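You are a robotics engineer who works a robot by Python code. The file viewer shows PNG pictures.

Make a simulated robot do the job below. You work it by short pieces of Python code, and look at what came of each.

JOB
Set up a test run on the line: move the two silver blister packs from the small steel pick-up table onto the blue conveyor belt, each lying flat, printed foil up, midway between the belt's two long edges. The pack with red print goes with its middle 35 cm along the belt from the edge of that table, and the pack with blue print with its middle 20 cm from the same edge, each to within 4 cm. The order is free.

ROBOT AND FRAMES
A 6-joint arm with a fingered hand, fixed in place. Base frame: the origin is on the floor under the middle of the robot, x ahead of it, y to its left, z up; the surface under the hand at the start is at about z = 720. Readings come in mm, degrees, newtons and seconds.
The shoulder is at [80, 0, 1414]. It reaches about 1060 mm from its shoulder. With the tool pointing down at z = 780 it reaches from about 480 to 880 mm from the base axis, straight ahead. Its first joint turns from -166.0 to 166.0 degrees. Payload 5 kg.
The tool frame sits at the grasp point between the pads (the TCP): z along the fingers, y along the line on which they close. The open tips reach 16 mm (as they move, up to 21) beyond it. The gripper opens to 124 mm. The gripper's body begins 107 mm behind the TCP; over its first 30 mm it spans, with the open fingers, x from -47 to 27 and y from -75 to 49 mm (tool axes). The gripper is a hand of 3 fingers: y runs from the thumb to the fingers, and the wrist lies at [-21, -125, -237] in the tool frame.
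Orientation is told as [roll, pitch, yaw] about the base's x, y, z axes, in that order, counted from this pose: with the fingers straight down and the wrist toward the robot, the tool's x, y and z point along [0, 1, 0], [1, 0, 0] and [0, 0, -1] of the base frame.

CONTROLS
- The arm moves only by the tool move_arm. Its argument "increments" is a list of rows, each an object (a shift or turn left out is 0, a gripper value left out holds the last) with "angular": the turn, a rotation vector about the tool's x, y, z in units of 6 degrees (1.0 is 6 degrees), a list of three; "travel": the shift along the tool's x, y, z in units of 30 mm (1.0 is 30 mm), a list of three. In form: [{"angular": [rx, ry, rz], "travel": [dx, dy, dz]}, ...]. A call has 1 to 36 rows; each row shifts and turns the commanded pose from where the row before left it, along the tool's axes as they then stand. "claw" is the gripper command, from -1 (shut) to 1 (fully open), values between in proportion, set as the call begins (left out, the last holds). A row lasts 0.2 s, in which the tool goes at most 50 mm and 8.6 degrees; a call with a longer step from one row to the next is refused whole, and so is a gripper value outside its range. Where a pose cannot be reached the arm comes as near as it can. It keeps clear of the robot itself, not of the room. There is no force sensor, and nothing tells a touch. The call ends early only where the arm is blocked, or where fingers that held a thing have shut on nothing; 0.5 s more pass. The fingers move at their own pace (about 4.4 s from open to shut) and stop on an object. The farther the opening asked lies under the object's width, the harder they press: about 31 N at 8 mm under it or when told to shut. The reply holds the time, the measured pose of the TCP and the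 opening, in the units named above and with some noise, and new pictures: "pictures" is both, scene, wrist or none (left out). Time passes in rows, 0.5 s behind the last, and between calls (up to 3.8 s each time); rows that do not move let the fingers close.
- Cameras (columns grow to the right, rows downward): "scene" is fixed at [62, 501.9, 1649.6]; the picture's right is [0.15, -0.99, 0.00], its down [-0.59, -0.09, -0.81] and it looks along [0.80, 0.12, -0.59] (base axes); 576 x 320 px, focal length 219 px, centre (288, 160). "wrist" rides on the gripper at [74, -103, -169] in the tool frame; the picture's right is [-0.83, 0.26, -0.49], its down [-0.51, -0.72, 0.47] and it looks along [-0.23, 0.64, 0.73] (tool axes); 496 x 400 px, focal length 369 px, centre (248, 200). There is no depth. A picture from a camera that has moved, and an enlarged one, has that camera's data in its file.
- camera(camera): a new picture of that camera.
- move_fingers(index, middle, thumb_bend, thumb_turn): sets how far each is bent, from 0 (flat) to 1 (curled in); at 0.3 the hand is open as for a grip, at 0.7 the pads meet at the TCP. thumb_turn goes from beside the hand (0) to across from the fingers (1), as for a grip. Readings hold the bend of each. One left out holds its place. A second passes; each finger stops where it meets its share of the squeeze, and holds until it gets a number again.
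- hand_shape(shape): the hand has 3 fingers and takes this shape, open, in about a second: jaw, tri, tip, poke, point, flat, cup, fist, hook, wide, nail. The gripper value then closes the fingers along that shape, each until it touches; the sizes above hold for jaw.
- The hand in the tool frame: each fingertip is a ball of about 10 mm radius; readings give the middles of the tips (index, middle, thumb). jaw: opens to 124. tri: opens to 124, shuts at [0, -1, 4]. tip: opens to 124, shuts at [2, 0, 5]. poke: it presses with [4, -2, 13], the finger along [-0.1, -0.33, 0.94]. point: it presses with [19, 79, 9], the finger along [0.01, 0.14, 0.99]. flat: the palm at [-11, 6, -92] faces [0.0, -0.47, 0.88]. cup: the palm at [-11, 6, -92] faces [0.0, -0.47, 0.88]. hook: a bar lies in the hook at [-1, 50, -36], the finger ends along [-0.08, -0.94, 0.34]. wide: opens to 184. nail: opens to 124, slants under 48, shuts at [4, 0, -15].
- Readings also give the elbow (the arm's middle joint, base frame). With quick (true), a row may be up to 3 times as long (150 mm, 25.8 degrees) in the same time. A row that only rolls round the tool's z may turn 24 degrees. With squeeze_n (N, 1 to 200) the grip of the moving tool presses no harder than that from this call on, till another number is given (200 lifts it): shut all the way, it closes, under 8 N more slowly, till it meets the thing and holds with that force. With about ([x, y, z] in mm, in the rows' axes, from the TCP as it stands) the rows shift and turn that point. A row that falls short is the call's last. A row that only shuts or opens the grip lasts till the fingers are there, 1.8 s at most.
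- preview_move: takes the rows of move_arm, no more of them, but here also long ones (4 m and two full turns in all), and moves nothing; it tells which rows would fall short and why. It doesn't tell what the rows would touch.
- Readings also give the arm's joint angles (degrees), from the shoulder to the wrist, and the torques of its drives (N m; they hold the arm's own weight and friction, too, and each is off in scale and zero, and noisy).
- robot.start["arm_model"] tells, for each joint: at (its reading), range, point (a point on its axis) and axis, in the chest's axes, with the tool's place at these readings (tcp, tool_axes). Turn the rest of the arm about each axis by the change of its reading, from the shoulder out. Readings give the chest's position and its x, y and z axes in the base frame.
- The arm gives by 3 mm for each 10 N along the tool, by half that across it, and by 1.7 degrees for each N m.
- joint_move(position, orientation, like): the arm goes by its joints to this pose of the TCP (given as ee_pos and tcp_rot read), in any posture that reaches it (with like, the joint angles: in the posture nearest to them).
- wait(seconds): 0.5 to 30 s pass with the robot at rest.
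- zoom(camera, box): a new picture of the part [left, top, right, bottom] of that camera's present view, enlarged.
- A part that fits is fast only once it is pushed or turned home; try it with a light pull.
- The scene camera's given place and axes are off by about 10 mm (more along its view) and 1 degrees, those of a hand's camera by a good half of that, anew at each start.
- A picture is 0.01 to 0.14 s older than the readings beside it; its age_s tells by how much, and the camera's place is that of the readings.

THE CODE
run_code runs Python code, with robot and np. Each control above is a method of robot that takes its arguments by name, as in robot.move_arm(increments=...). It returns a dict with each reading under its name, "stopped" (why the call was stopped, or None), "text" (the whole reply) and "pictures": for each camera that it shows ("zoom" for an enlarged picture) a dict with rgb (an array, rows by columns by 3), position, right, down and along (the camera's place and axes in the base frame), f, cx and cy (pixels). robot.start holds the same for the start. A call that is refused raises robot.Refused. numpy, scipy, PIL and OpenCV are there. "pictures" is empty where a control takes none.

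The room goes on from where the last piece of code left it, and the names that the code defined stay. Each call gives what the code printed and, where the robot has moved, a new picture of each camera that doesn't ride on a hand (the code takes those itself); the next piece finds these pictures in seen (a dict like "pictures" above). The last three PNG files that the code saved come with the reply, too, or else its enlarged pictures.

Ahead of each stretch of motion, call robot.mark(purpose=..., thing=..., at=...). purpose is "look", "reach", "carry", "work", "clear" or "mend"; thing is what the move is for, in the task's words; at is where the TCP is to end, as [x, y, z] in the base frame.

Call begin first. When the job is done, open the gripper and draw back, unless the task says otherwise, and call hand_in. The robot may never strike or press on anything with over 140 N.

Request:
begin()

```text
The code runs in /workdir/runs/start0.
t: 0.0
ee_pos: [614.6, -88.9, 1107.9]
tcp_rot: [0.0, 0.0, 0.0]
grip_width: 123.6
shape: jaw
bend: [0.3, 0.3, 0.3, 0.97]
fingertips: [[8.7, 71.1, 4.2], [-15.4, 72.4, 5.0], [-0.4, -72.2, 1.6]]
joint angles: [15.2, 23.6, 0.0, 125.8, 9.9, -113.1, -8.3]
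joint torques: [0.01, 22.4, -0.35, 4.68, 0.2, 1.2, 0.2]
elbow: [272.6, -51.1, 1047.8]
chest position: [0.5, 0.6, 1413.0]
chest axes: [[1.0, 0.0004, 0.0], [-0.0004, 1.0, 0.0], [0.0, 0.0, 1.0]]
at 0 s; pictures: scene
```

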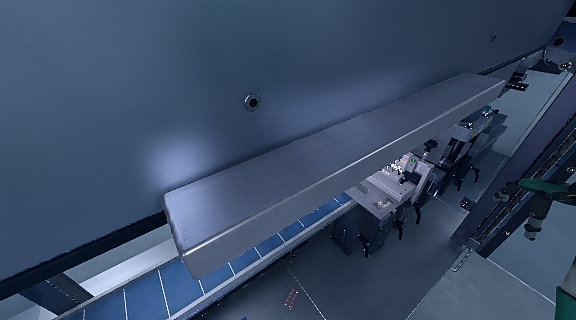

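```python
from PIL import Image
print(robot.start.keys())
print(robot.start['arm_model'])
def save(p,name,scale=1):
    im=Image.fromarray(np.array(p['rgb']).astype(np.uint8))
    if scale!=1: im=im.resize((int(im.width*scale),int(im.height*scale)),Image.LANCZOS)
    im.save(name)
def info(p): return {k:v for k,v in p.items() if k!='rgb'}
r=robot.camera(camera='wrist'); w0=r['pictures']['wrist']; save(w0,'w0.png',2); print(info(w0))
r=robot.camera(camera='scene'); s0=r['pictures']['scene']; save(s0,'s0.png',2.5); print(info(s0))
r=robot.zoom(camera='scene',box=[330,140,450,240]); z0=r['pictures']['zoom']; save(z0,'z0.png'); print(info(z0), np.array(z0['rgb']).shape)
```

```text
dict_keys(['stopped', 'text', 't', 'ee_pos', 'tcp_rot', 'grip_width', 'shape', 'bend', 'fingertips', 'joint angles', 'joint torques', 'elbow', 'chest position', 'chest axes', 'pictures', 'arm_model'])
{'at': [15.2, 23.6, 0.0, 125.82, 9.91, -113.07, -8.32], 'range': [[-164.0, 164.0], [-66.0, 124.0], [0.0, 0.0], [2.0, 147.0], [-164.0, 164.0], [-115.0, 55.0], [-172.0, 172.0]], 'point': [[80.0, 0.0, 106.9], [80.0, 0.0, 0.2], [128.1, -13.1, -113.9], [275.3, -53.1, -364.2], [366.1, -77.7, -283.0], [488.9, -111.1, -67.6], [531.1, -111.1, -123.4]], 'axis': [[0.0, 0.0, -1.0], [-0.2623, -0.965, 0.0], [0.0, 0.0, 0.0], [-0.2623, -0.965, 0.0], [0.4909, -0.1334, 0.8609], [-0.1154, -0.9895, -0.0875], [0.602, 0.0004, -0.7985]], 'slides': [False, False, False, False, False, False, False], 'tcp': [613.8, -89.7, -305.0], 'tool_axes': [[-0.0001, 1.0, 0.0004], [1.0, 0.0001, 0.0003], [0.0003, 0.0004, -1.0]]}
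{'position': array([ 509.4,  -15.4, 1277.4]), 'right': array([ 0.2628, -0.83  ,  0.492 ]), 'down': array([-0.7214, -0.5076, -0.4711]), 'along': array([ 0.6408, -0.2311, -0.7322]), 'f': 368.9, 'cx': 248.0, 'cy': 200.0, 'age_s': 0.029}
{'position': array([  62. ,  501.9, 1649.6]), 'right': array([ 0.149 , -0.9888,  0.    ]), 'down': array([-0.5864, -0.0884, -0.8052]), 'along': array([ 0.7962,  0.12  , -0.593 ]), 'f': 219.0, 'cx': 288.0, 'cy': 160.0, 'age_s': 0.045}
{'position': array([  62. ,  501.9, 1649.6]), 'right': array([ 0.149 , -0.9888,  0.    ]), 'down': array([-0.5864, -0.0884, -0.8052]), 'along': array([ 0.7962,  0.12  , -0.593 ]), 'f': 700.9, 'cx': -38.4, 'cy': 64.0, 'age_s': 0.045} (320, 576, 3)
at 0 s; pictures: w0.png, s0.png, z0.png
```

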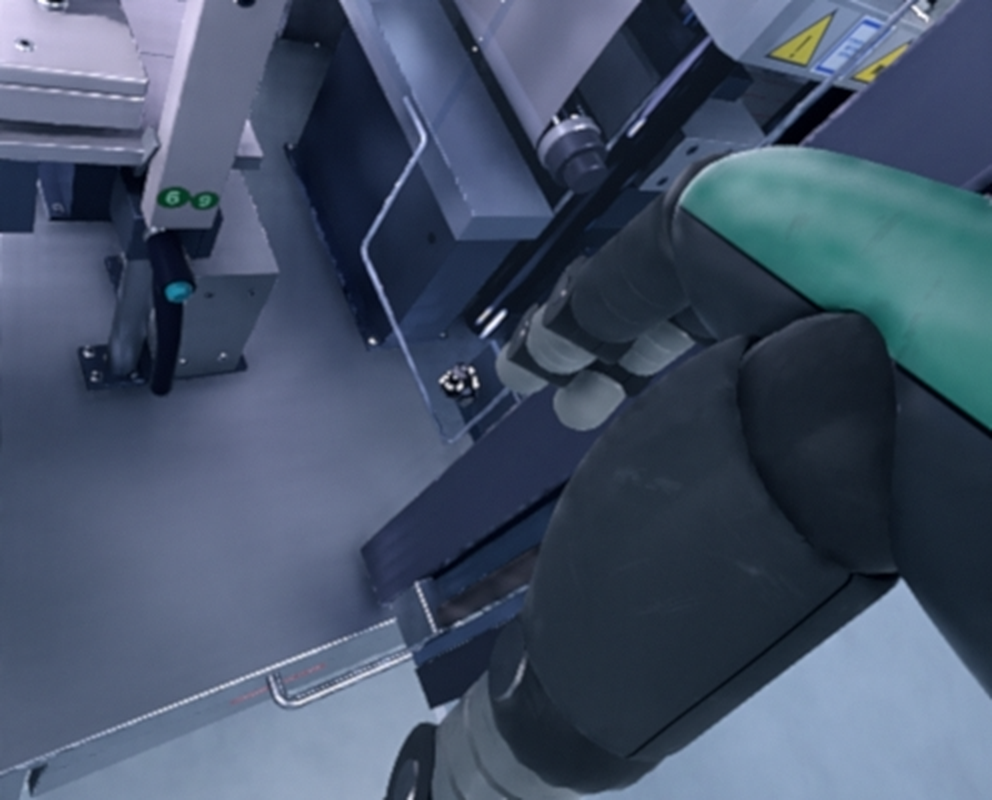

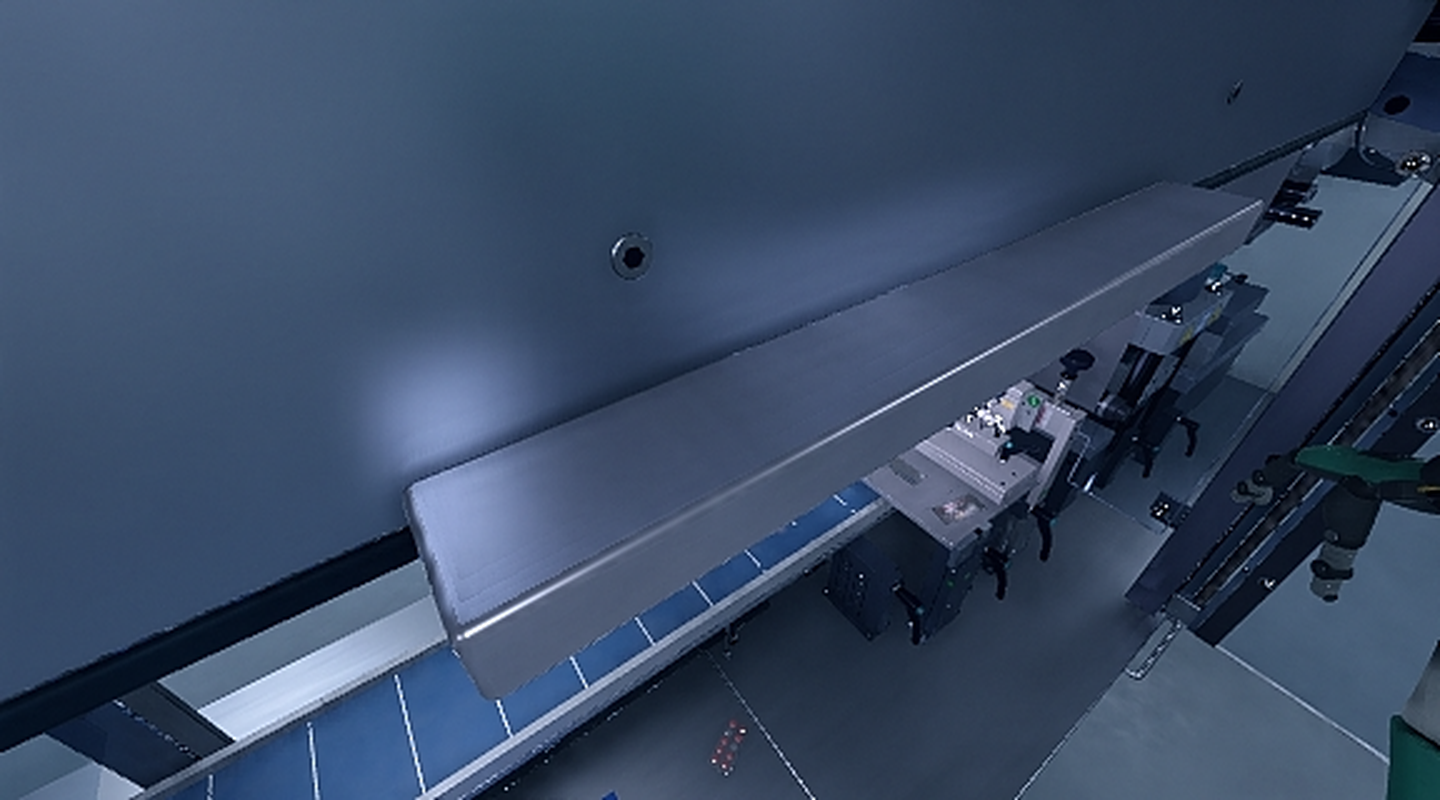

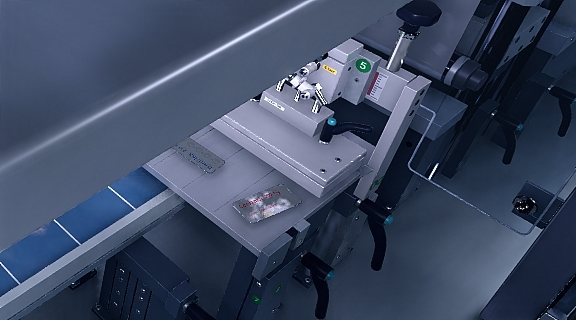

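```python
r=robot.zoom(camera='scene',box=[340,172,412,222]); z1=r['pictures']['zoom']; save(z1,'z1.png',2.5); print(info(z1), np.array(z1['rgb']).shape)
r=robot.zoom(camera='scene',box=[220,170,400,280]); z2=r['pictures']['zoom']; save(z2,'z2.png',2.5); print(info(z2))
r=robot.zoom(camera='scene',box=[40,210,260,320]); z3=r['pictures']['zoom']; save(z3,'z3.png',2.5); print(info(z3))
```

```text
{'position': array([  62. ,  501.9, 1649.6]), 'right': array([ 0.149 , -0.9888,  0.    ]), 'down': array([-0.5864, -0.0884, -0.8052]), 'along': array([ 0.7962,  0.12  , -0.593 ]), 'f': 1401.9, 'cx': -275.2, 'cy': -76.8, 'age_s': 0.045} (320, 576, 3)
{'position': array([  62. ,  501.9, 1649.6]), 'right': array([ 0.149 , -0.9888,  0.    ]), 'down': array([-0.5864, -0.0884, -0.8052]), 'along': array([ 0.7962,  0.12  , -0.593 ]), 'f': 637.2, 'cx': 224.0, 'cy': -29.1, 'age_s': 0.045}
{'position': array([  62. ,  501.9, 1649.6]), 'right': array([ 0.149 , -0.9888,  0.    ]), 'down': array([-0.5864, -0.0884, -0.8052]), 'along': array([ 0.7962,  0.12  , -0.593 ]), 'f': 573.5, 'cx': 649.3, 'cy': -98.9, 'age_s': 0.045}
at 0 s; pictures: z1.png, z2.png, z3.png
```

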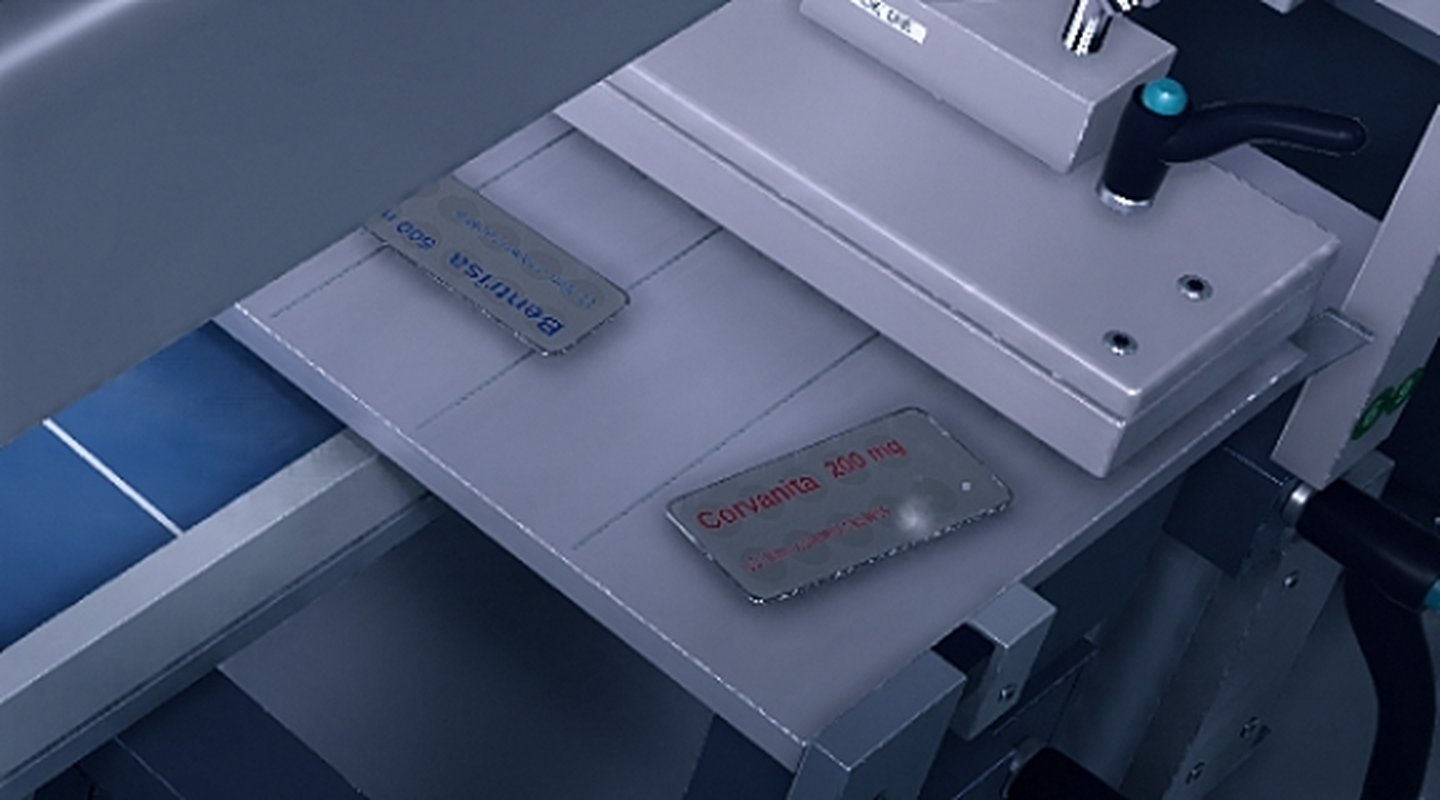

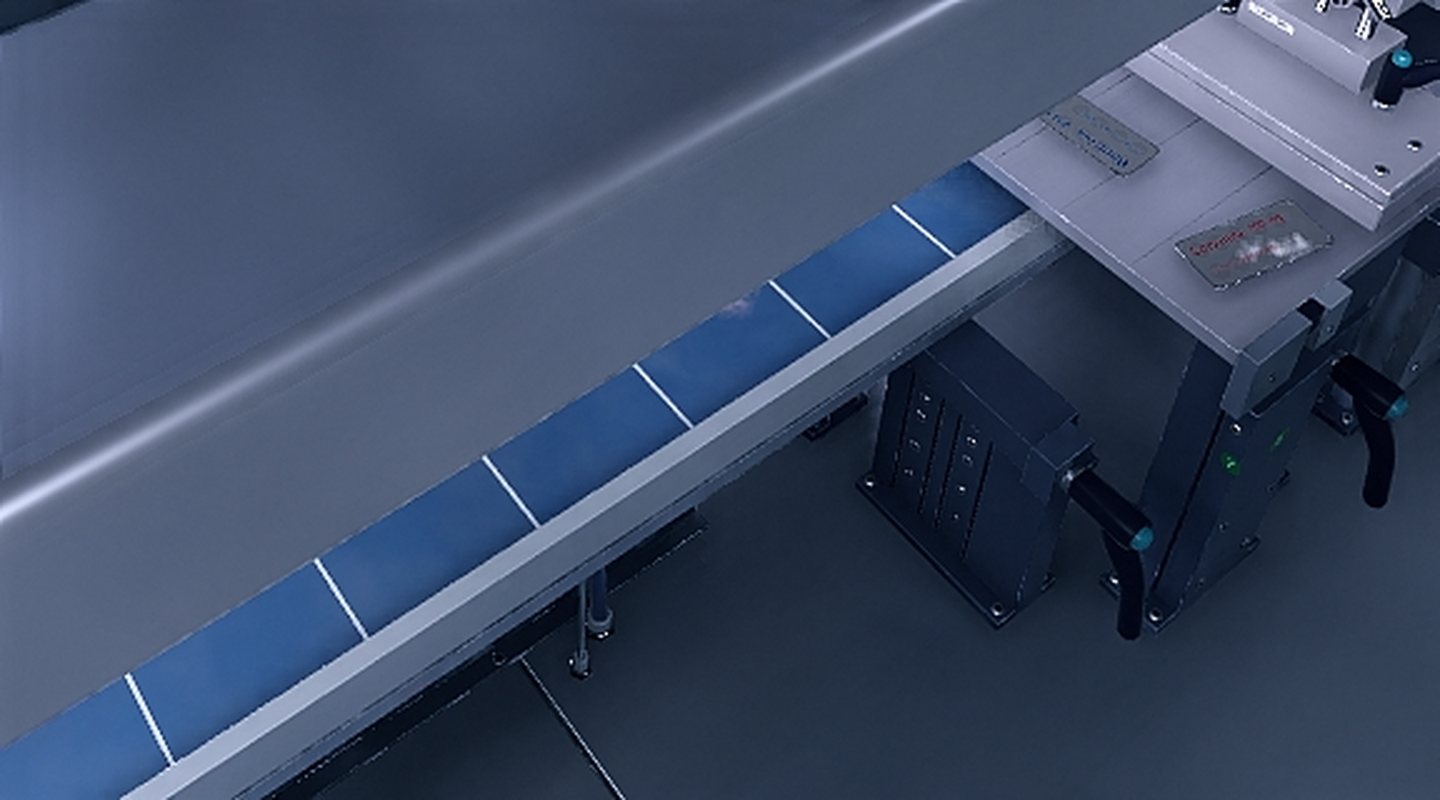

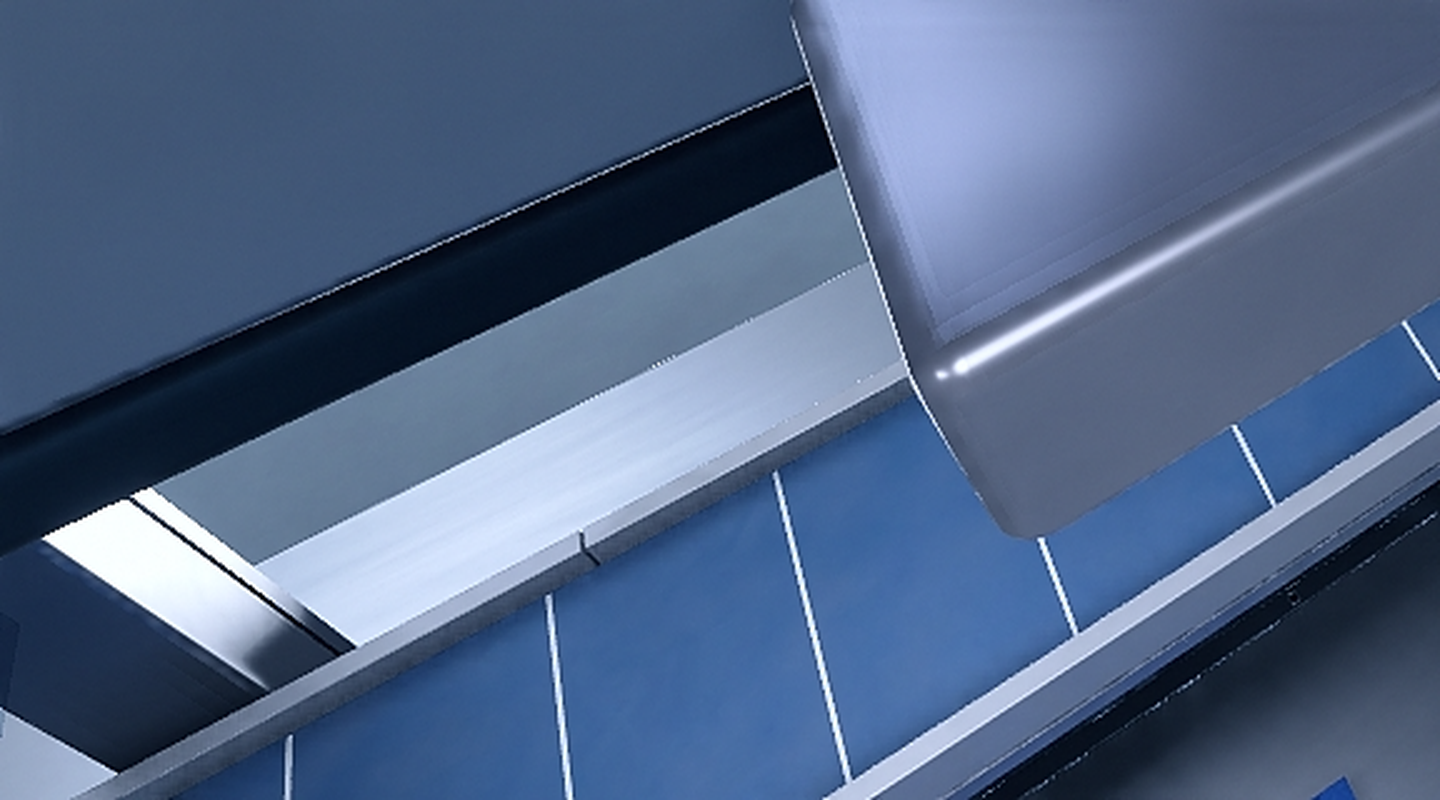

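```python
r=robot.zoom(camera='wrist',box=[0,0,160,130]); wz1=r['pictures']['zoom']; save(wz1,'wz1.png',2.5); print(info(wz1), np.array(wz1['rgb']).shape)
r=robot.zoom(camera='wrist',box=[0,90,160,220]); wz2=r['pictures']['zoom']; save(wz2,'wz2.png',2.5); print(info(wz2))
r=robot.zoom(camera='scene',box=[370,175,460,245]); z4=r['pictures']['zoom']; save(z4,'z4.png',2.5); print(info(z4))
```

```text
{'position': array([ 509.4,  -15.4, 1277.4]), 'right': array([ 0.2628, -0.83  ,  0.492 ]), 'down': array([-0.7214, -0.5076, -0.4711]), 'along': array([ 0.6408, -0.2311, -0.7322]), 'f': 1135.2, 'cx': 763.1, 'cy': 615.4, 'age_s': 0.029} (400, 496, 3)
{'position': array([ 509.4,  -15.4, 1277.4]), 'right': array([ 0.2628, -0.83  ,  0.492 ]), 'down': array([-0.7214, -0.5076, -0.4711]), 'along': array([ 0.6408, -0.2311, -0.7322]), 'f': 1135.2, 'cx': 763.1, 'cy': 338.5, 'age_s': 0.029}
{'position': array([  62. ,  501.9, 1649.6]), 'right': array([ 0.149 , -0.9888,  0.    ]), 'down': array([-0.5864, -0.0884, -0.8052]), 'along': array([ 0.7962,  0.12  , -0.593 ]), 'f': 1001.3, 'cx': -292.6, 'cy': -68.6, 'age_s': 0.045}
at 0 s; pictures: wz1.png, wz2.png, z4.png
```

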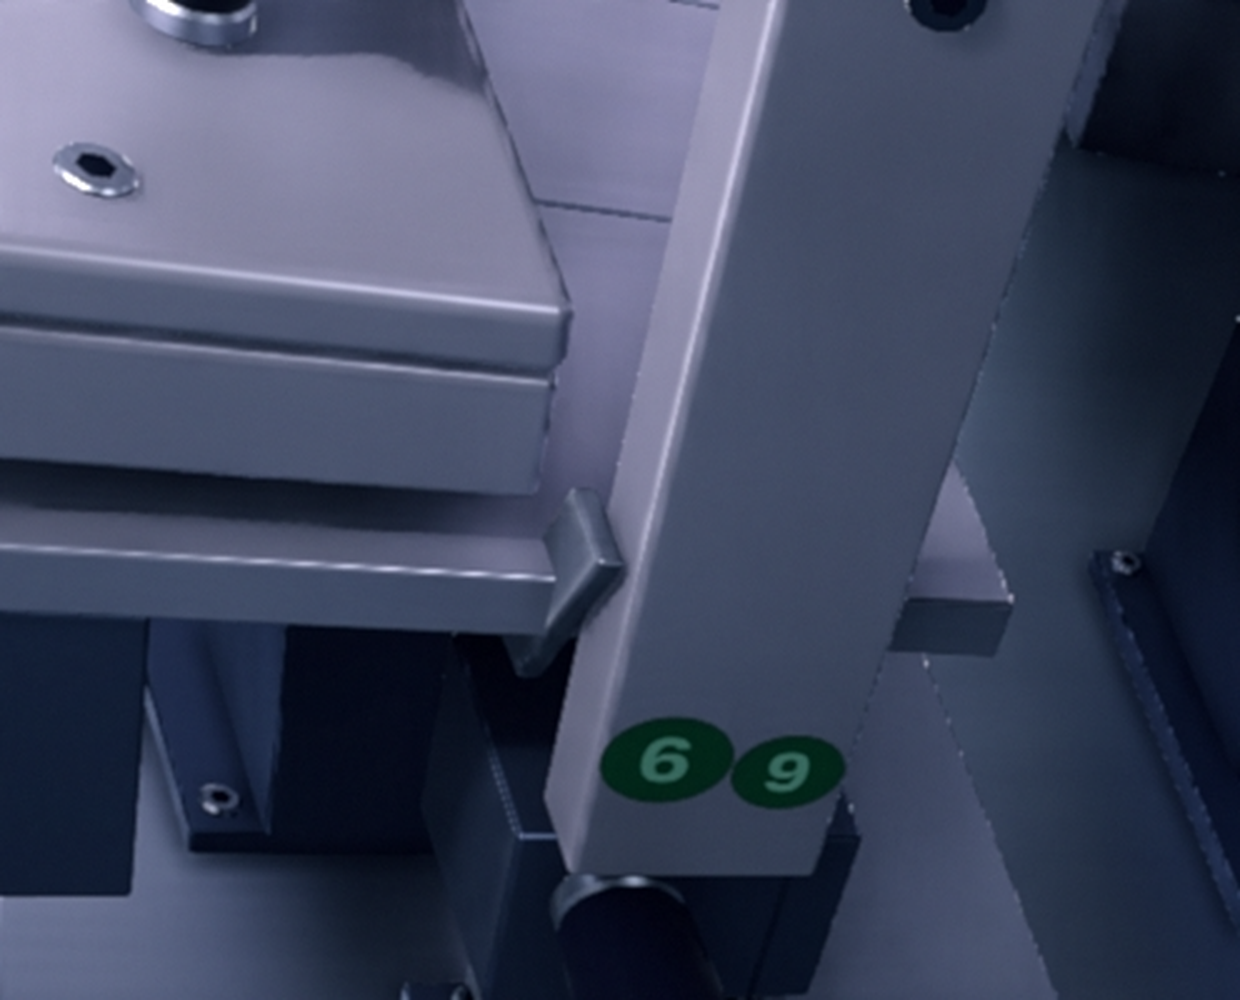

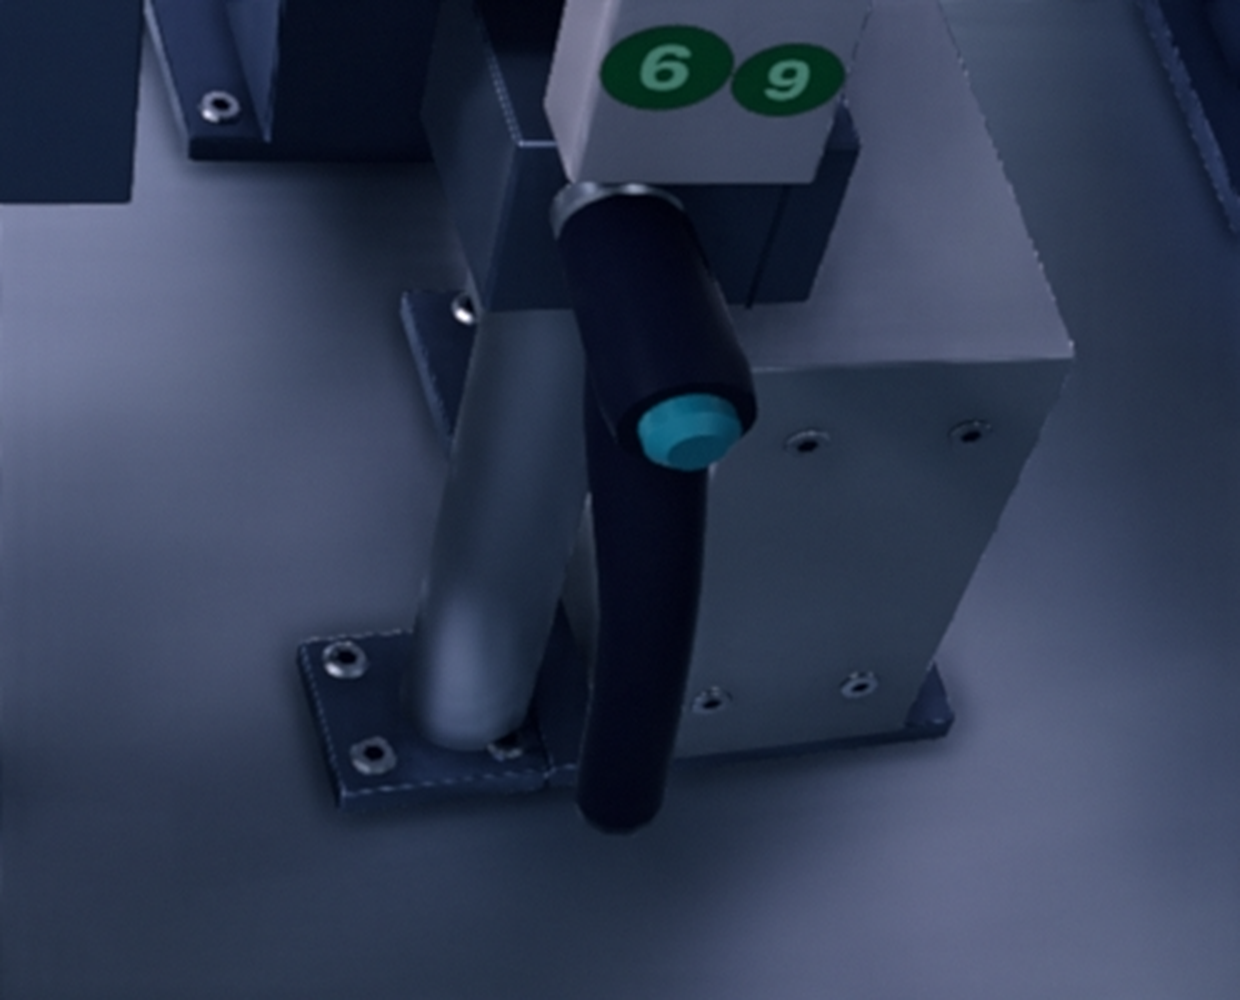

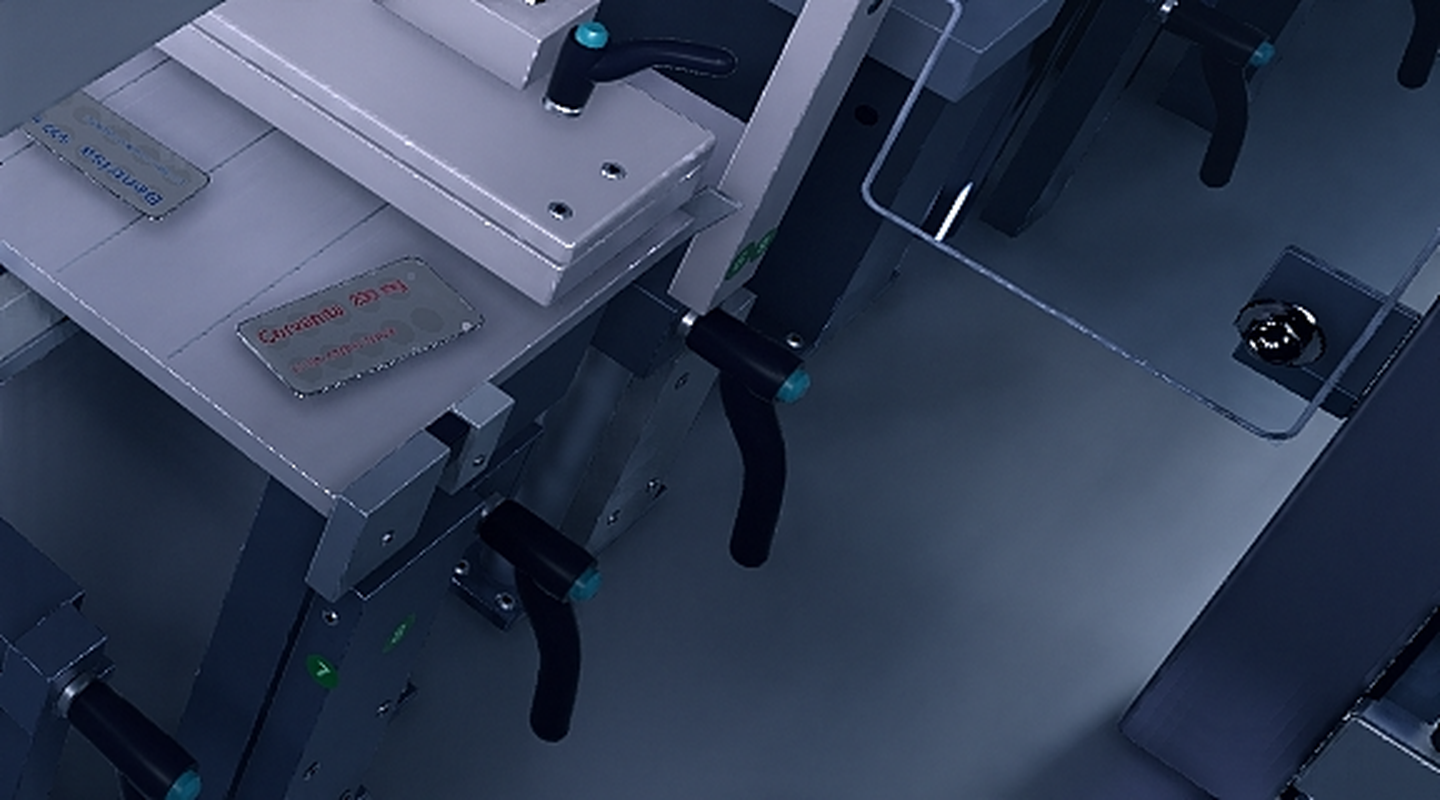

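```python
np.set_printoptions(precision=1,suppress=True)
def ray(p,u,v,s=2.5):
    u=u/s; v=v/s
    d=np.array(p['along'])+np.array(p['right'])*(u-p['cx'])/p['f']+np.array(p['down'])*(v-p['cy'])/p['f']
    return np.array(p['position'],float), d/np.linalg.norm(d)
def tri(*rs):
    A=np.zeros((3,3));b=np.zeros(3)
    for o,d in rs:
        M=np.eye(3)-np.outer(d,d);A+=M;b+=M@o
    x=np.linalg.solve(A,b)
    return x,[round(float(np.linalg.norm(np.cross(x-o,d))),1) for o,d in rs]
def onz(r,z):
    o,d=r; return o+d*(z-o[2])/d[2]
def proj(p,X,s=2.5):
    q=np.array(X,float)-p['position']; z=q@p['along']
    return np.array([(q@p['right'])/z*p['f']+p['cx'],(q@p['down'])/z*p['f']+p['cy']])*s
M=[('screw',(z4,612,170),(wz1,96,167)),
('topcorner',(z4,714,137),(wz1,568,308)),
('6',(z4,741,262),(wz1,667,759)),
('9',(z4,765,245),(wz1,788,771)),
('teal',(z4,797,388),(wz2,692,445)),
('levertip',(z4,750,553),(wz2,620,805)),
('pointer',(z4,741,205),(wz1,621,564)),
('bolt1',(z4,461,569),(wz2,346,657)),
('bolt2',(z4,505,601),(wz2,373,753)),
('colbottom',(z4,702,312),(wz1,572,875)),
('scr3',(z4,655,487),(wz2,858,686)),
('scr4',(z4,613,519),(wz2,711,700)),
]
for n,a,b in M: print(n,*tri(ray(*a),ray(*b)))
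print('post corner',*tri(ray(z4,1120,725),ray(w0,361,549,2)))
print('ball',*tri(ray(z4,1282,332),ray(w0,460,382,2)))
print('wire c1',*tri(ray(z4,866,197),ray(w0,364,249,2)))
print('wire c2',*tri(ray(z4,1285,437),ray(w0,447,440,2)))
```

```text
screw [ 743.8  139.3 1045.8] [1.4, 1.4]
topcorner [ 763.8  100.8 1047.1] [2.1, 2.1]
6 [757.6  77.5 997.7] [0.5, 0.5]
9 [766.8  66.7 997.9] [0.9, 0.9]
teal [734.4  54.7 963.2] [0.8, 0.8]
levertip [727.5  47.  883.9] [2.4, 2.4]
pointer [ 756.2   86.8 1024.8] [1.3, 1.3]
bolt1 [779.  113.3 793. ] [1.7, 1.7]
bolt2 [765.   99.4 793.3] [1.6, 1.6]
colbottom [754.3  83.9 973.9] [0.9, 0.9]
scr3 [808.4  38.  821.7] [0.9, 0.9]
scr4 [793.3  57.1 817. ] [1.2, 1.2]
post corner [ 732.7 -110.6  808.2] [5.5, 5.5]
ball [ 730.7  -77.2 1019.5] [1.8, 1.8]
wire c1 [839.5  -5.7 958.8] [2.6, 2.6]
wire c2 [726.2 -93.2 977.8] [4.0, 4.0]
at 0 s; pictures: none, as the robot has not moved
```

```python
# table front edge: line in wrist (0,545)-(553,577); scene z1 points on it
def plane_from(p,a,b,s=2.5):
    o,d1=ray(p,*a,s); _,d2=ray(p,*b,s); n=np.cross(d1,d2); return o,n/np.linalg.norm(n)
def hit(r,pl):
    o,d=r;p,n=pl; return o+d*((p-o)@n)/(d@n)
pl=plane_from(wz1,(0,545),(553,577))
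for uv in [(1270,385),(1020,578),(810,745)]: print('front edge',hit(ray(z1,*uv),pl))
pl=plane_from(wz1,(0,247),(565,308))
for uv in [(1335,243),(1133,393)]: print('top plate edge',hit(ray(z1,*uv),pl))
for zt in [1005,1015]:
  print(zt)
  for n,uv in [('edge far',(237,303)),('edge near',(805,745)),('front',(1270,385)),('red1',(660,500)),('red2',(920,402)),('red3',(1020,500)),('red4',(755,608)),('b1',(555,360)),('b2',(637,297)),('b3',(452,176)),('b4',(362,226)),('plate low',(1103,478)),('plate low2',(555,113))]:
    print(n,onz(ray(z1,*uv),zt))
for zb in [980,1000]:
  print(zb)
  for uv in [(893,206),(955,256),(770,283),(830,336),(635,366),(692,426),(484,458),(538,525),(317,560),(366,637),(127,676),(173,763)]:
    print(uv,onz(ray(z2,*uv),zb))
  for uv in [(776,473),(849,780),(548,595),(569,800),(289,736),(1041,538),(1075,634),(1234,426),(1275,505)]:
    print(uv,onz(ray(z3,*uv),zb))
```

```text
front edge [ 755.4  106.  1007. ]
front edge [ 680.8  183.1 1005.8]
front edge [ 621.6  242.2 1006.2]
top plate edge [ 771.8   97.  1042. ]
top plate edge [ 712.1  159.6 1040. ]
1005
edge far [ 748.5  361.9 1005. ]
edge near [ 622.6  242.8 1005. ]
front [ 757.5  104.8 1005. ]
red1 [ 694.4  263.8 1005. ]
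red2 [ 738.2  193.8 1005. ]
red3 [ 707.5  176.7 1005. ]
red4 [ 662.5  246.9 1005. ]
b1 [ 739.6  282.8 1005. ]
b2 [ 766.3  258.7 1005. ]
b3 [ 807.   301.2 1005. ]
b4 [ 783.2  327.2 1005. ]
plate low [ 718.1  154.8 1005. ]
plate low2 [ 837.8  270.2 1005. ]
1015
edge far [ 737.9  364.1 1015. ]
edge near [ 613.9  246.8 1015. ]
front [ 746.7  111.  1015. ]
red1 [ 684.6  267.5 1015. ]
red2 [ 727.7  198.6 1015. ]
red3 [ 697.5  181.8 1015. ]
red4 [ 653.2  250.9 1015. ]
b1 [ 729.1  286.2 1015. ]
b2 [ 755.4  262.4 1015. ]
b3 [ 795.5  304.4 1015. ]
b4 [ 772.   329.9 1015. ]
plate low [ 707.9  160.2 1015. ]
plate low2 [ 825.7  273.8 1015. ]
980
(893, 206) [723.2 408.7 980. ]
(955, 256) [690.1 375.4 980. ]
(770, 283) [655.4 475.8 980. ]
(830, 336) [623.9 443.1 980. ]
(635, 366) [589.4 542.3 980. ]
(692, 426) [557.2 510.1 980. ]
(484, 458) [523.6 609.  980. ]
(538, 525) [491.5 577.1 980. ]
(317, 560) [458.5 674.8 980. ]
(366, 637) [425.6 643.3 980. ]
(127, 676) [392.9 741.2 980. ]
(173, 763) [360.3 708.9 980. ]
(776, 473) [339.6 944.9 980. ]
(849, 780) [231.2 840.  980. ]
(548, 595) [ 275.6 1010.5  980. ]
(569, 800) [208.4 945.5 980. ]
(289, 736) [ 211.3 1074.6  980. ]
(1041, 538) [330.4 808.3 980. ]
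(1075, 634) [295.1 775.  980. ]
(1234, 426) [393.2 741.1 980. ]
(1275, 505) [360.3 708.8 980. ]
1000
(893, 206) [ 703.5  411.5 1000. ]
(955, 256) [ 671.3  379.2 1000. ]
(770, 283) [ 637.7  476.6 1000. ]
(830, 336) [ 607.1  444.8 1000. ]
(635, 366) [ 573.6  541.  1000. ]
(692, 426) [ 542.4  509.9 1000. ]
(484, 458) [ 509.8  605.8 1000. ]
(538, 525) [ 478.6  574.8 1000. ]
(317, 560) [ 446.7  669.6 1000. ]
(366, 637) [ 414.7  639.1 1000. ]
(127, 676) [ 383.   734.1 1000. ]
(173, 763) [ 351.4  702.7 1000. ]
(776, 473) [ 331.3  931.7 1000. ]
(849, 780) [ 226.1  829.9 1000. ]
(548, 595) [ 269.2  995.3 1000. ]
(569, 800) [ 204.1  932.3 1000. ]
(289, 736) [ 206.9 1057.5 1000. ]
(1041, 538) [ 322.4  799.1 1000. ]
(1075, 634) [ 288.2  766.9 1000. ]
(1234, 426) [ 383.3  734.  1000. ]
(1275, 505) [ 351.4  702.6 1000. ]
at 0 s; pictures: none, as the robot has not moved
```

```python
r=robot.zoom(camera='scene',box=[436,0,576,130]); z5=r['pictures']['zoom']
r=robot.zoom(camera='scene',box=[396,140,576,320]); z6=r['pictures']['zoom']
def saveg(p,name,scale=2.5,g=0.6):
    a=(np.array(p['rgb'])/255.)**g*255
    im=Image.fromarray(a.astype(np.uint8)); im.resize((int(im.width*scale),int(im.height*scale)),Image.LANCZOS).save(name)
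saveg(z5,'z5.png');saveg(z6,'z6.png');saveg(s0,'s0g.png')
U=np.array([-1,1,0])/2**.5; V=np.array([1,1,0])/2**.5
def st(X): X=np.array(X,float); return np.array([X@U,X@V,X[2]])
def xyz(s,t,z): return U*s+V*t+np.array([0,0,z])
print(st(s0['position']))
for n,uv in [('wall low L',(0,705)),('wall low L2',(405,527)),('seal low',(410,560)),('wall low R',(1200,183)),('wall corner',(1372,108)),('box top back L',(408,487)),('box top front L',(458,637)),('box low front L',(490,700)),('box top back R',(1165,182)),('box top front R',(1262,202)),('box low front R',(1250,240)),('screw1',(631,256)),('screw2',(1234,92))]:
    o,d=ray(s0,*uv); q=st(d); print(n,q/q[1]*100)
```

```text
[ 311.1  398.7 1649.6]
wall low L [ 66.7 100.  -89.6]
wall low L2 [  7.6 100.  -88.7]
seal low [  9.5 100.  -98.1]
wall low R [-418.2  100.   -86.6]
wall corner [-832.2  100.   -83.8]
box top back L [  4.  100.  -79.2]
box top front L [   8.2  100.  -129.8]
box low front L [   8.3  100.  -162.6]
box top back R [-358.2  100.   -76.7]
box top front R [-602.9  100.  -129.8]
box low front R [-640.1  100.  -168.4]
screw1 [-50.6 100.  -43.8]
screw2 [-399.  100.  -39.]
at 0 s; pictures: z5.png, z6.png, s0g.png
```

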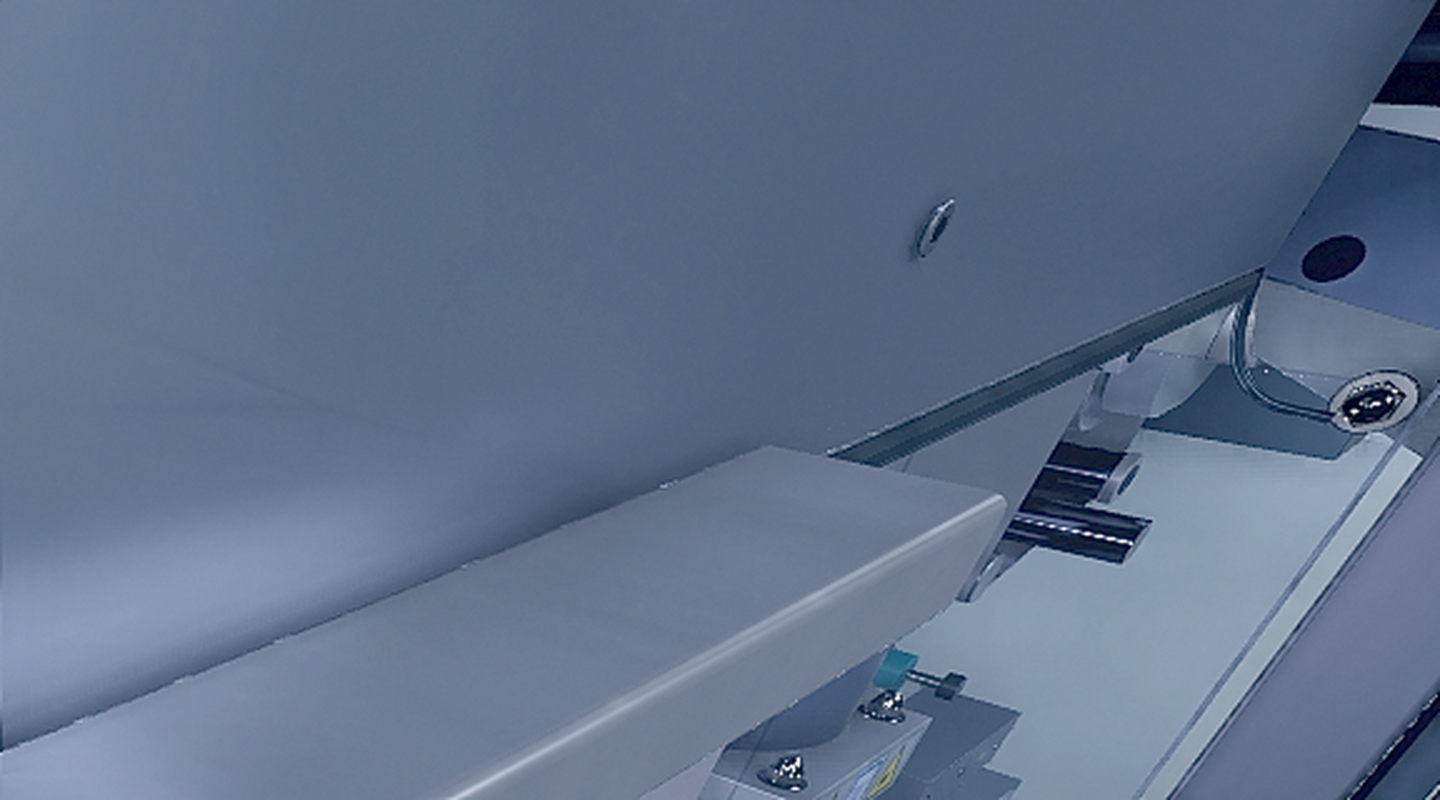

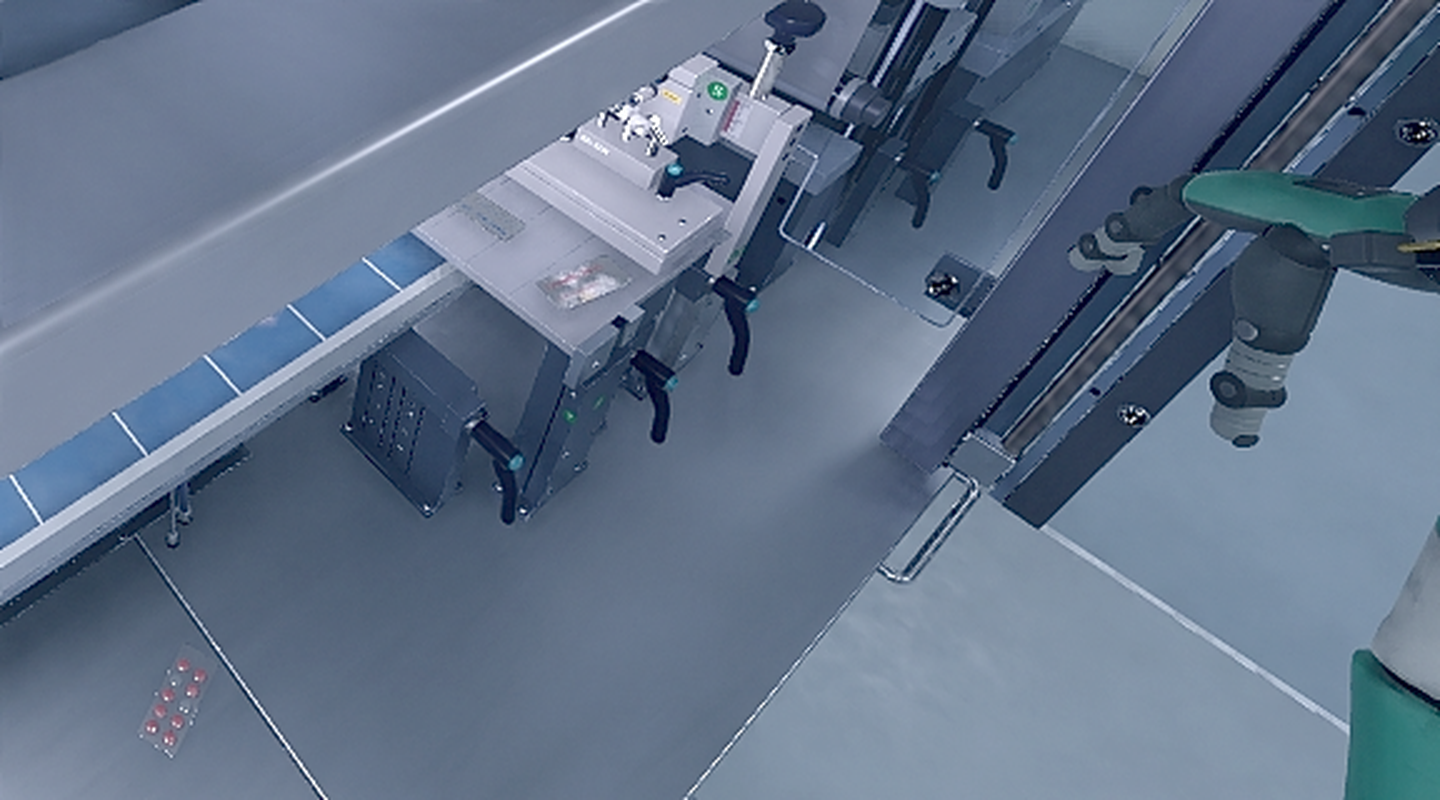

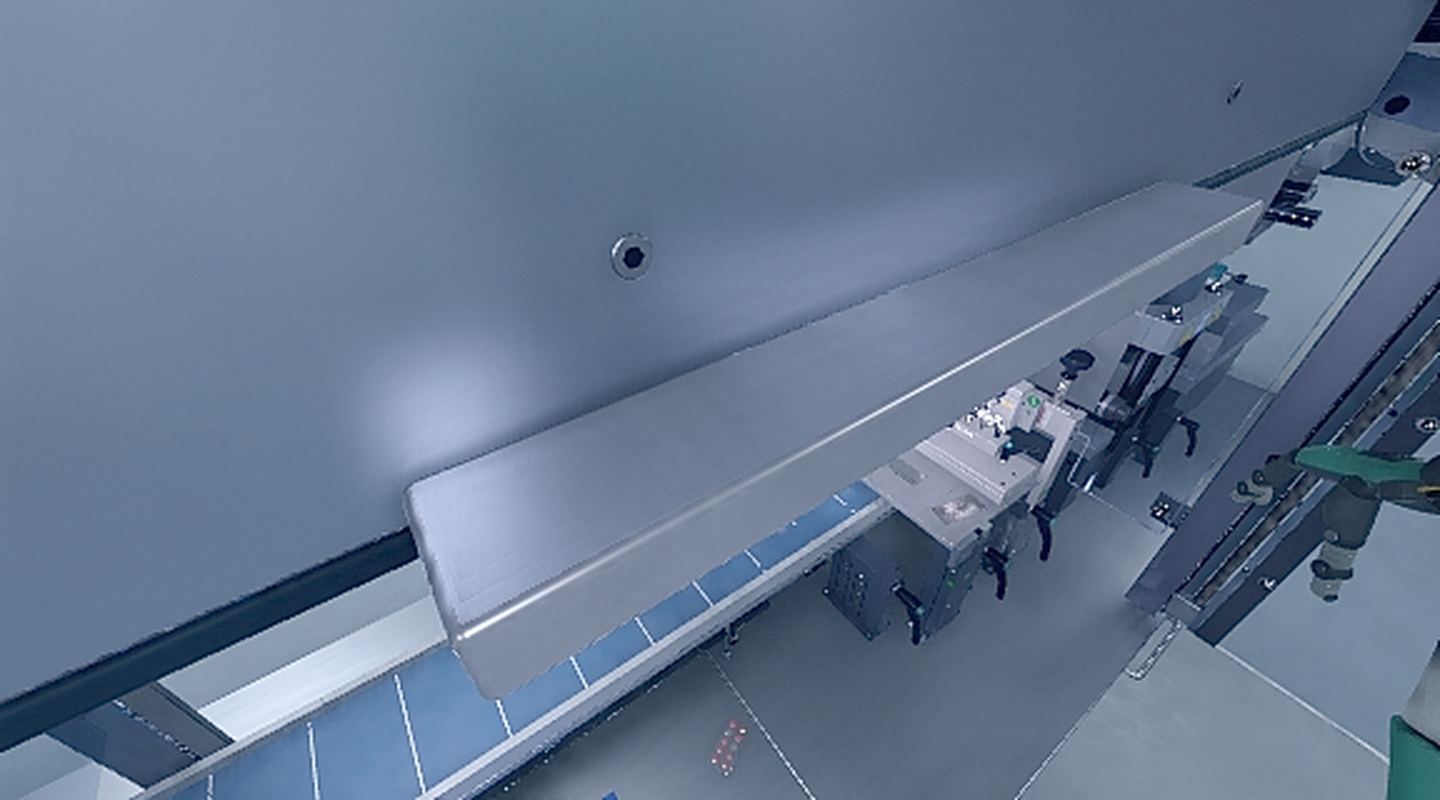

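```python
from scipy.spatial.transform import Rotation as Rot, Slerp
from scipy.optimize import least_squares
R0=np.array([[0,1,0],[1,0,0],[0,0,-1]],float).T
def Rof(rpy): return Rot.from_euler('xyz',rpy,degrees=True).as_matrix()@R0
am=robot.start['arm_model']; chest=np.array(robot.start['chest position'])
def fk(q):
    pts=[np.array(p,float) for p in am['point']]; ax=[np.array(a,float) for a in am['axis']]
    tcp=np.array(am['tcp'],float); R=np.array(am['tool_axes'],float).T
    for i in range(7):
        if i==2: continue
        M=Rot.from_rotvec(ax[i]/np.linalg.norm(ax[i])*np.radians(q[i]-am['at'][i])).as_matrix(); c=pts[i]
        for j in range(i+1,7): pts[j]=c+M@(pts[j]-c); ax[j]=M@ax[j]
        tcp=c+M@(tcp-c); R=M@R
    return tcp+chest,R,[p+chest for p in pts]
idx=[0,1,3,4,5,6]
def ik(p,rpy,q0=None):
    q0=np.array(am['at'] if q0 is None else q0,float); Rt=Rof(rpy)
    def f(x):
        q=np.zeros(7);q[idx]=x; t,R,_=fk(q)
        return np.r_[t-p,300*Rot.from_matrix(R@Rt.T).as_rotvec()]
    rg=np.array(am['range'])[idx]
    s=least_squares(f,np.clip(q0[idx],rg[:,0]+.01,rg[:,1]-.01),bounds=(rg[:,0],rg[:,1]))
    q=np.zeros(7);q[idx]=s.x; return q,np.linalg.norm(s.fun)
def rows_for(p0,R_0,poses):
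    rows=[];p=np.array(p0,float);R=R_0
    for P,Rn in poses:
        rows.append({'travel':[float(x) for x in R.T@(P-p)/30],'angular':[float(x) for x in np.degrees(Rot.from_matrix(R.T@Rn).as_rotvec())/6]})
        p,R=P,Rn
    return rows
def bez(ctrl,u):
    c=[np.array(x,float) for x in ctrl]
    while len(c)>1: c=[a*(1-u)+b*u for a,b in zip(c[:-1],c[1:])]
    return c[0]
def curve(ctrl,n,ease=True):
    # ctrl rows: x,y,z,roll,pitch,yaw
    us=np.linspace(0,1,400); P=np.array([bez(ctrl,u) for u in us])
    L=np.r_[0,np.cumsum(np.linalg.norm(np.diff(P,axis=0)*[1,1,1,4,4,4],axis=1))]
    out=[]
    for k in range(1,n+1):
        a=k/n
        if ease: a=0.35*a+0.65*(0.5-0.5*np.cos(np.pi*a))
        out.append(bez(ctrl,np.interp(a*L[-1],L,us)))
    return out
cmd=np.r_[robot.start['ee_pos'],robot.start['tcp_rot']].astype(float)
def mk(path): return rows_for(cmd[:3],Rof(cmd[3:]),[(np.array(x[:3],float),Rof(x[3:])) for x in path])
def show(r):
    for k in ['stopped','t','ee_pos','tcp_rot','grip_width','bend','fingertips','joint angles','joint torques','elbow']: print(k,r.get(k))
def go(path,**kw):
    global cmd,last
    last=robot.move_arm(increments=mk(path),**kw); cmd=np.array(path[-1],float); show(last); return last
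for p,y in [((650,170,1105),26),((692,224,1060),31),((692,224,1010),31),((765,297,1070),-44),((765,297,1010),-44),((765,297,1010),46),((630,537,980),0),((630,537,980),-20),((630,537,980),45),((524,643,980),45),((524,643,1060),45)]:
    q,e=ik(np.array(p),[0,0,y]); print(p,y,q,round(e,1),fk(q)[2][3])
path=curve([cmd,[615,60,1106,0,0,14],[655,185,1100,0,0,28]],11)
print(robot.preview_move(increments=mk(path))['text'])
```

```text
(650, 170, 1105) 26 [ -11.6   28.1    0.   116.4    9.1 -108.2   -8.8] 0.0 [ 306.3   46.8 1065.9]
(692, 224, 1060) 31 [-15.3  29.8   0.  103.8   9.5 -97.5 -11.4] 0.0 [ 312.4   63.9 1072.7]
(692, 224, 1010) 31 [-15.3  25.9   0.  101.2   9.4 -91.1 -12.5] 0.0 [ 289.7   57.7 1057.2]
(765, 297, 1070) -44 [ -32.4   49.5    0.    67.7  -37.  -103.9   62.8] 0.0 [ 368.9  183.4 1174.1]
(765, 297, 1010) -44 [-32.4  46.4   0.   64.  -36.2 -98.4  67. ] 0.0 [ 357.5  176.2 1156. ]
(765, 297, 1010) 46 [-17.4  39.7   0.   76.8  16.9 -83.3 -25.6] 0.0 [ 362.4   88.8 1119. ]
(630, 537, 980) 0 [-50.5  42.1   0.   67.4 -27.8 -84.6  46.9] 0.0 [ 276.2  237.8 1131.8]
(630, 537, 980) -20 [-52.8  48.2   0.   56.  -35.1 -91.3  67.9] 0.0 [ 283.7  267.8 1166. ]
(630, 537, 980) 45 [-42.3  38.4   0.   74.2   1.7 -75.6  -2.6] 0.0 [ 294.2  194.9 1112.6]
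(524, 643, 980) 45 [-55.5  40.    0.   71.4  -6.5 -74.9  10.1] 0.0 [ 248.6  245.2 1120.5]
(524, 643, 1060) 45 [-55.5  44.2   0.   76.6  -6.3 -84.3   9.1] 0.0 [ 260.4  262.3 1143.2]
every row is in reach
fingertips at the last pose, as now bent (base frame): [[713.0, 226.0, 1097.0], [725.0, 204.0, 1096.0], [591.0, 150.0, 1099.0]]
at 0 s; pictures: scene
```

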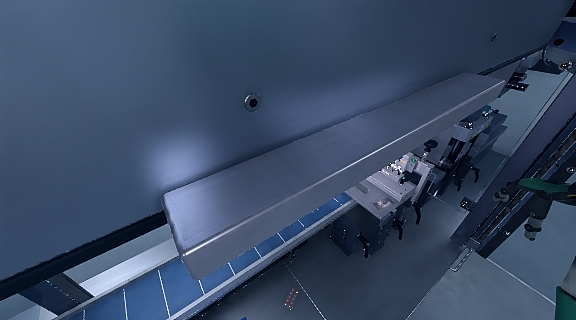

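```python
robot.mark(purpose='reach',thing='blister pack with red print',at=[692,224,1014])
r=robot.hand_shape(shape='nail'); show(r)
go(path,claw=-0.26)
r=robot.camera(camera='wrist'); w1=r['pictures']['wrist']; r1=r; show(r); save(w1,'w1.png',2.5); print(info(w1))
r=robot.zoom(camera='scene',box=[340,150,500,260]); z7=r['pictures']['zoom']; saveg(z7,'z7.png',g=0.7)
```

```text
stopped None
t 0.9
ee_pos [614.6, -88.9, 1108.0]
tcp_rot [0.0, 0.0, 0.0]
grip_width 119.1
bend [0.32, 0.9, 0.3, 0.97]
fingertips [[1.0, 67.2, 3.9], [-13.2, -3.8, -51.2], [-0.4, -72.2, 1.6]]
joint angles [15.2, 23.6, 0.0, 125.8, 9.9, -113.1, -8.3]
joint torques [-0.55, 22.13, -0.52, 4.2, 0.21, 1.2, 0.16]
elbow [272.6, -51.1, 1047.8]
stopped None
t 3.5
ee_pos [654.7, 185.2, 1100.3]
tcp_rot [-0.1, 0.1, 27.8]
grip_width 45.6
bend [0.64, 0.93, 0.46, 1.0]
fingertips [[2.9, 32.9, -15.5], [-13.3, -4.5, -57.1], [2.1, -33.6, -16.8]]
joint angles [-12.8, 28.6, 0.0, 114.6, 9.3, -106.9, -9.5]
joint torques [0.34, 25.05, -0.14, 5.67, 0.3, 1.21, 0.3]
elbow [308.1, 48.3, 1067.9]
stopped None
t None
ee_pos None
tcp_rot None
grip_width None
bend None
fingertips None
joint angles None
joint torques None
elbow None
{'position': array([ 526.8,  201.8, 1270.9]), 'right': array([ 0.6, -0.6,  0.5]), 'down': array([-0.4, -0.8, -0.5]), 'along': array([ 0.7,  0.1, -0.7]), 'f': 368.9, 'cx': 248.0, 'cy': 200.0, 'age_s': 0.023}
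at 4 s; pictures: scene, w1.png, z7.png
```

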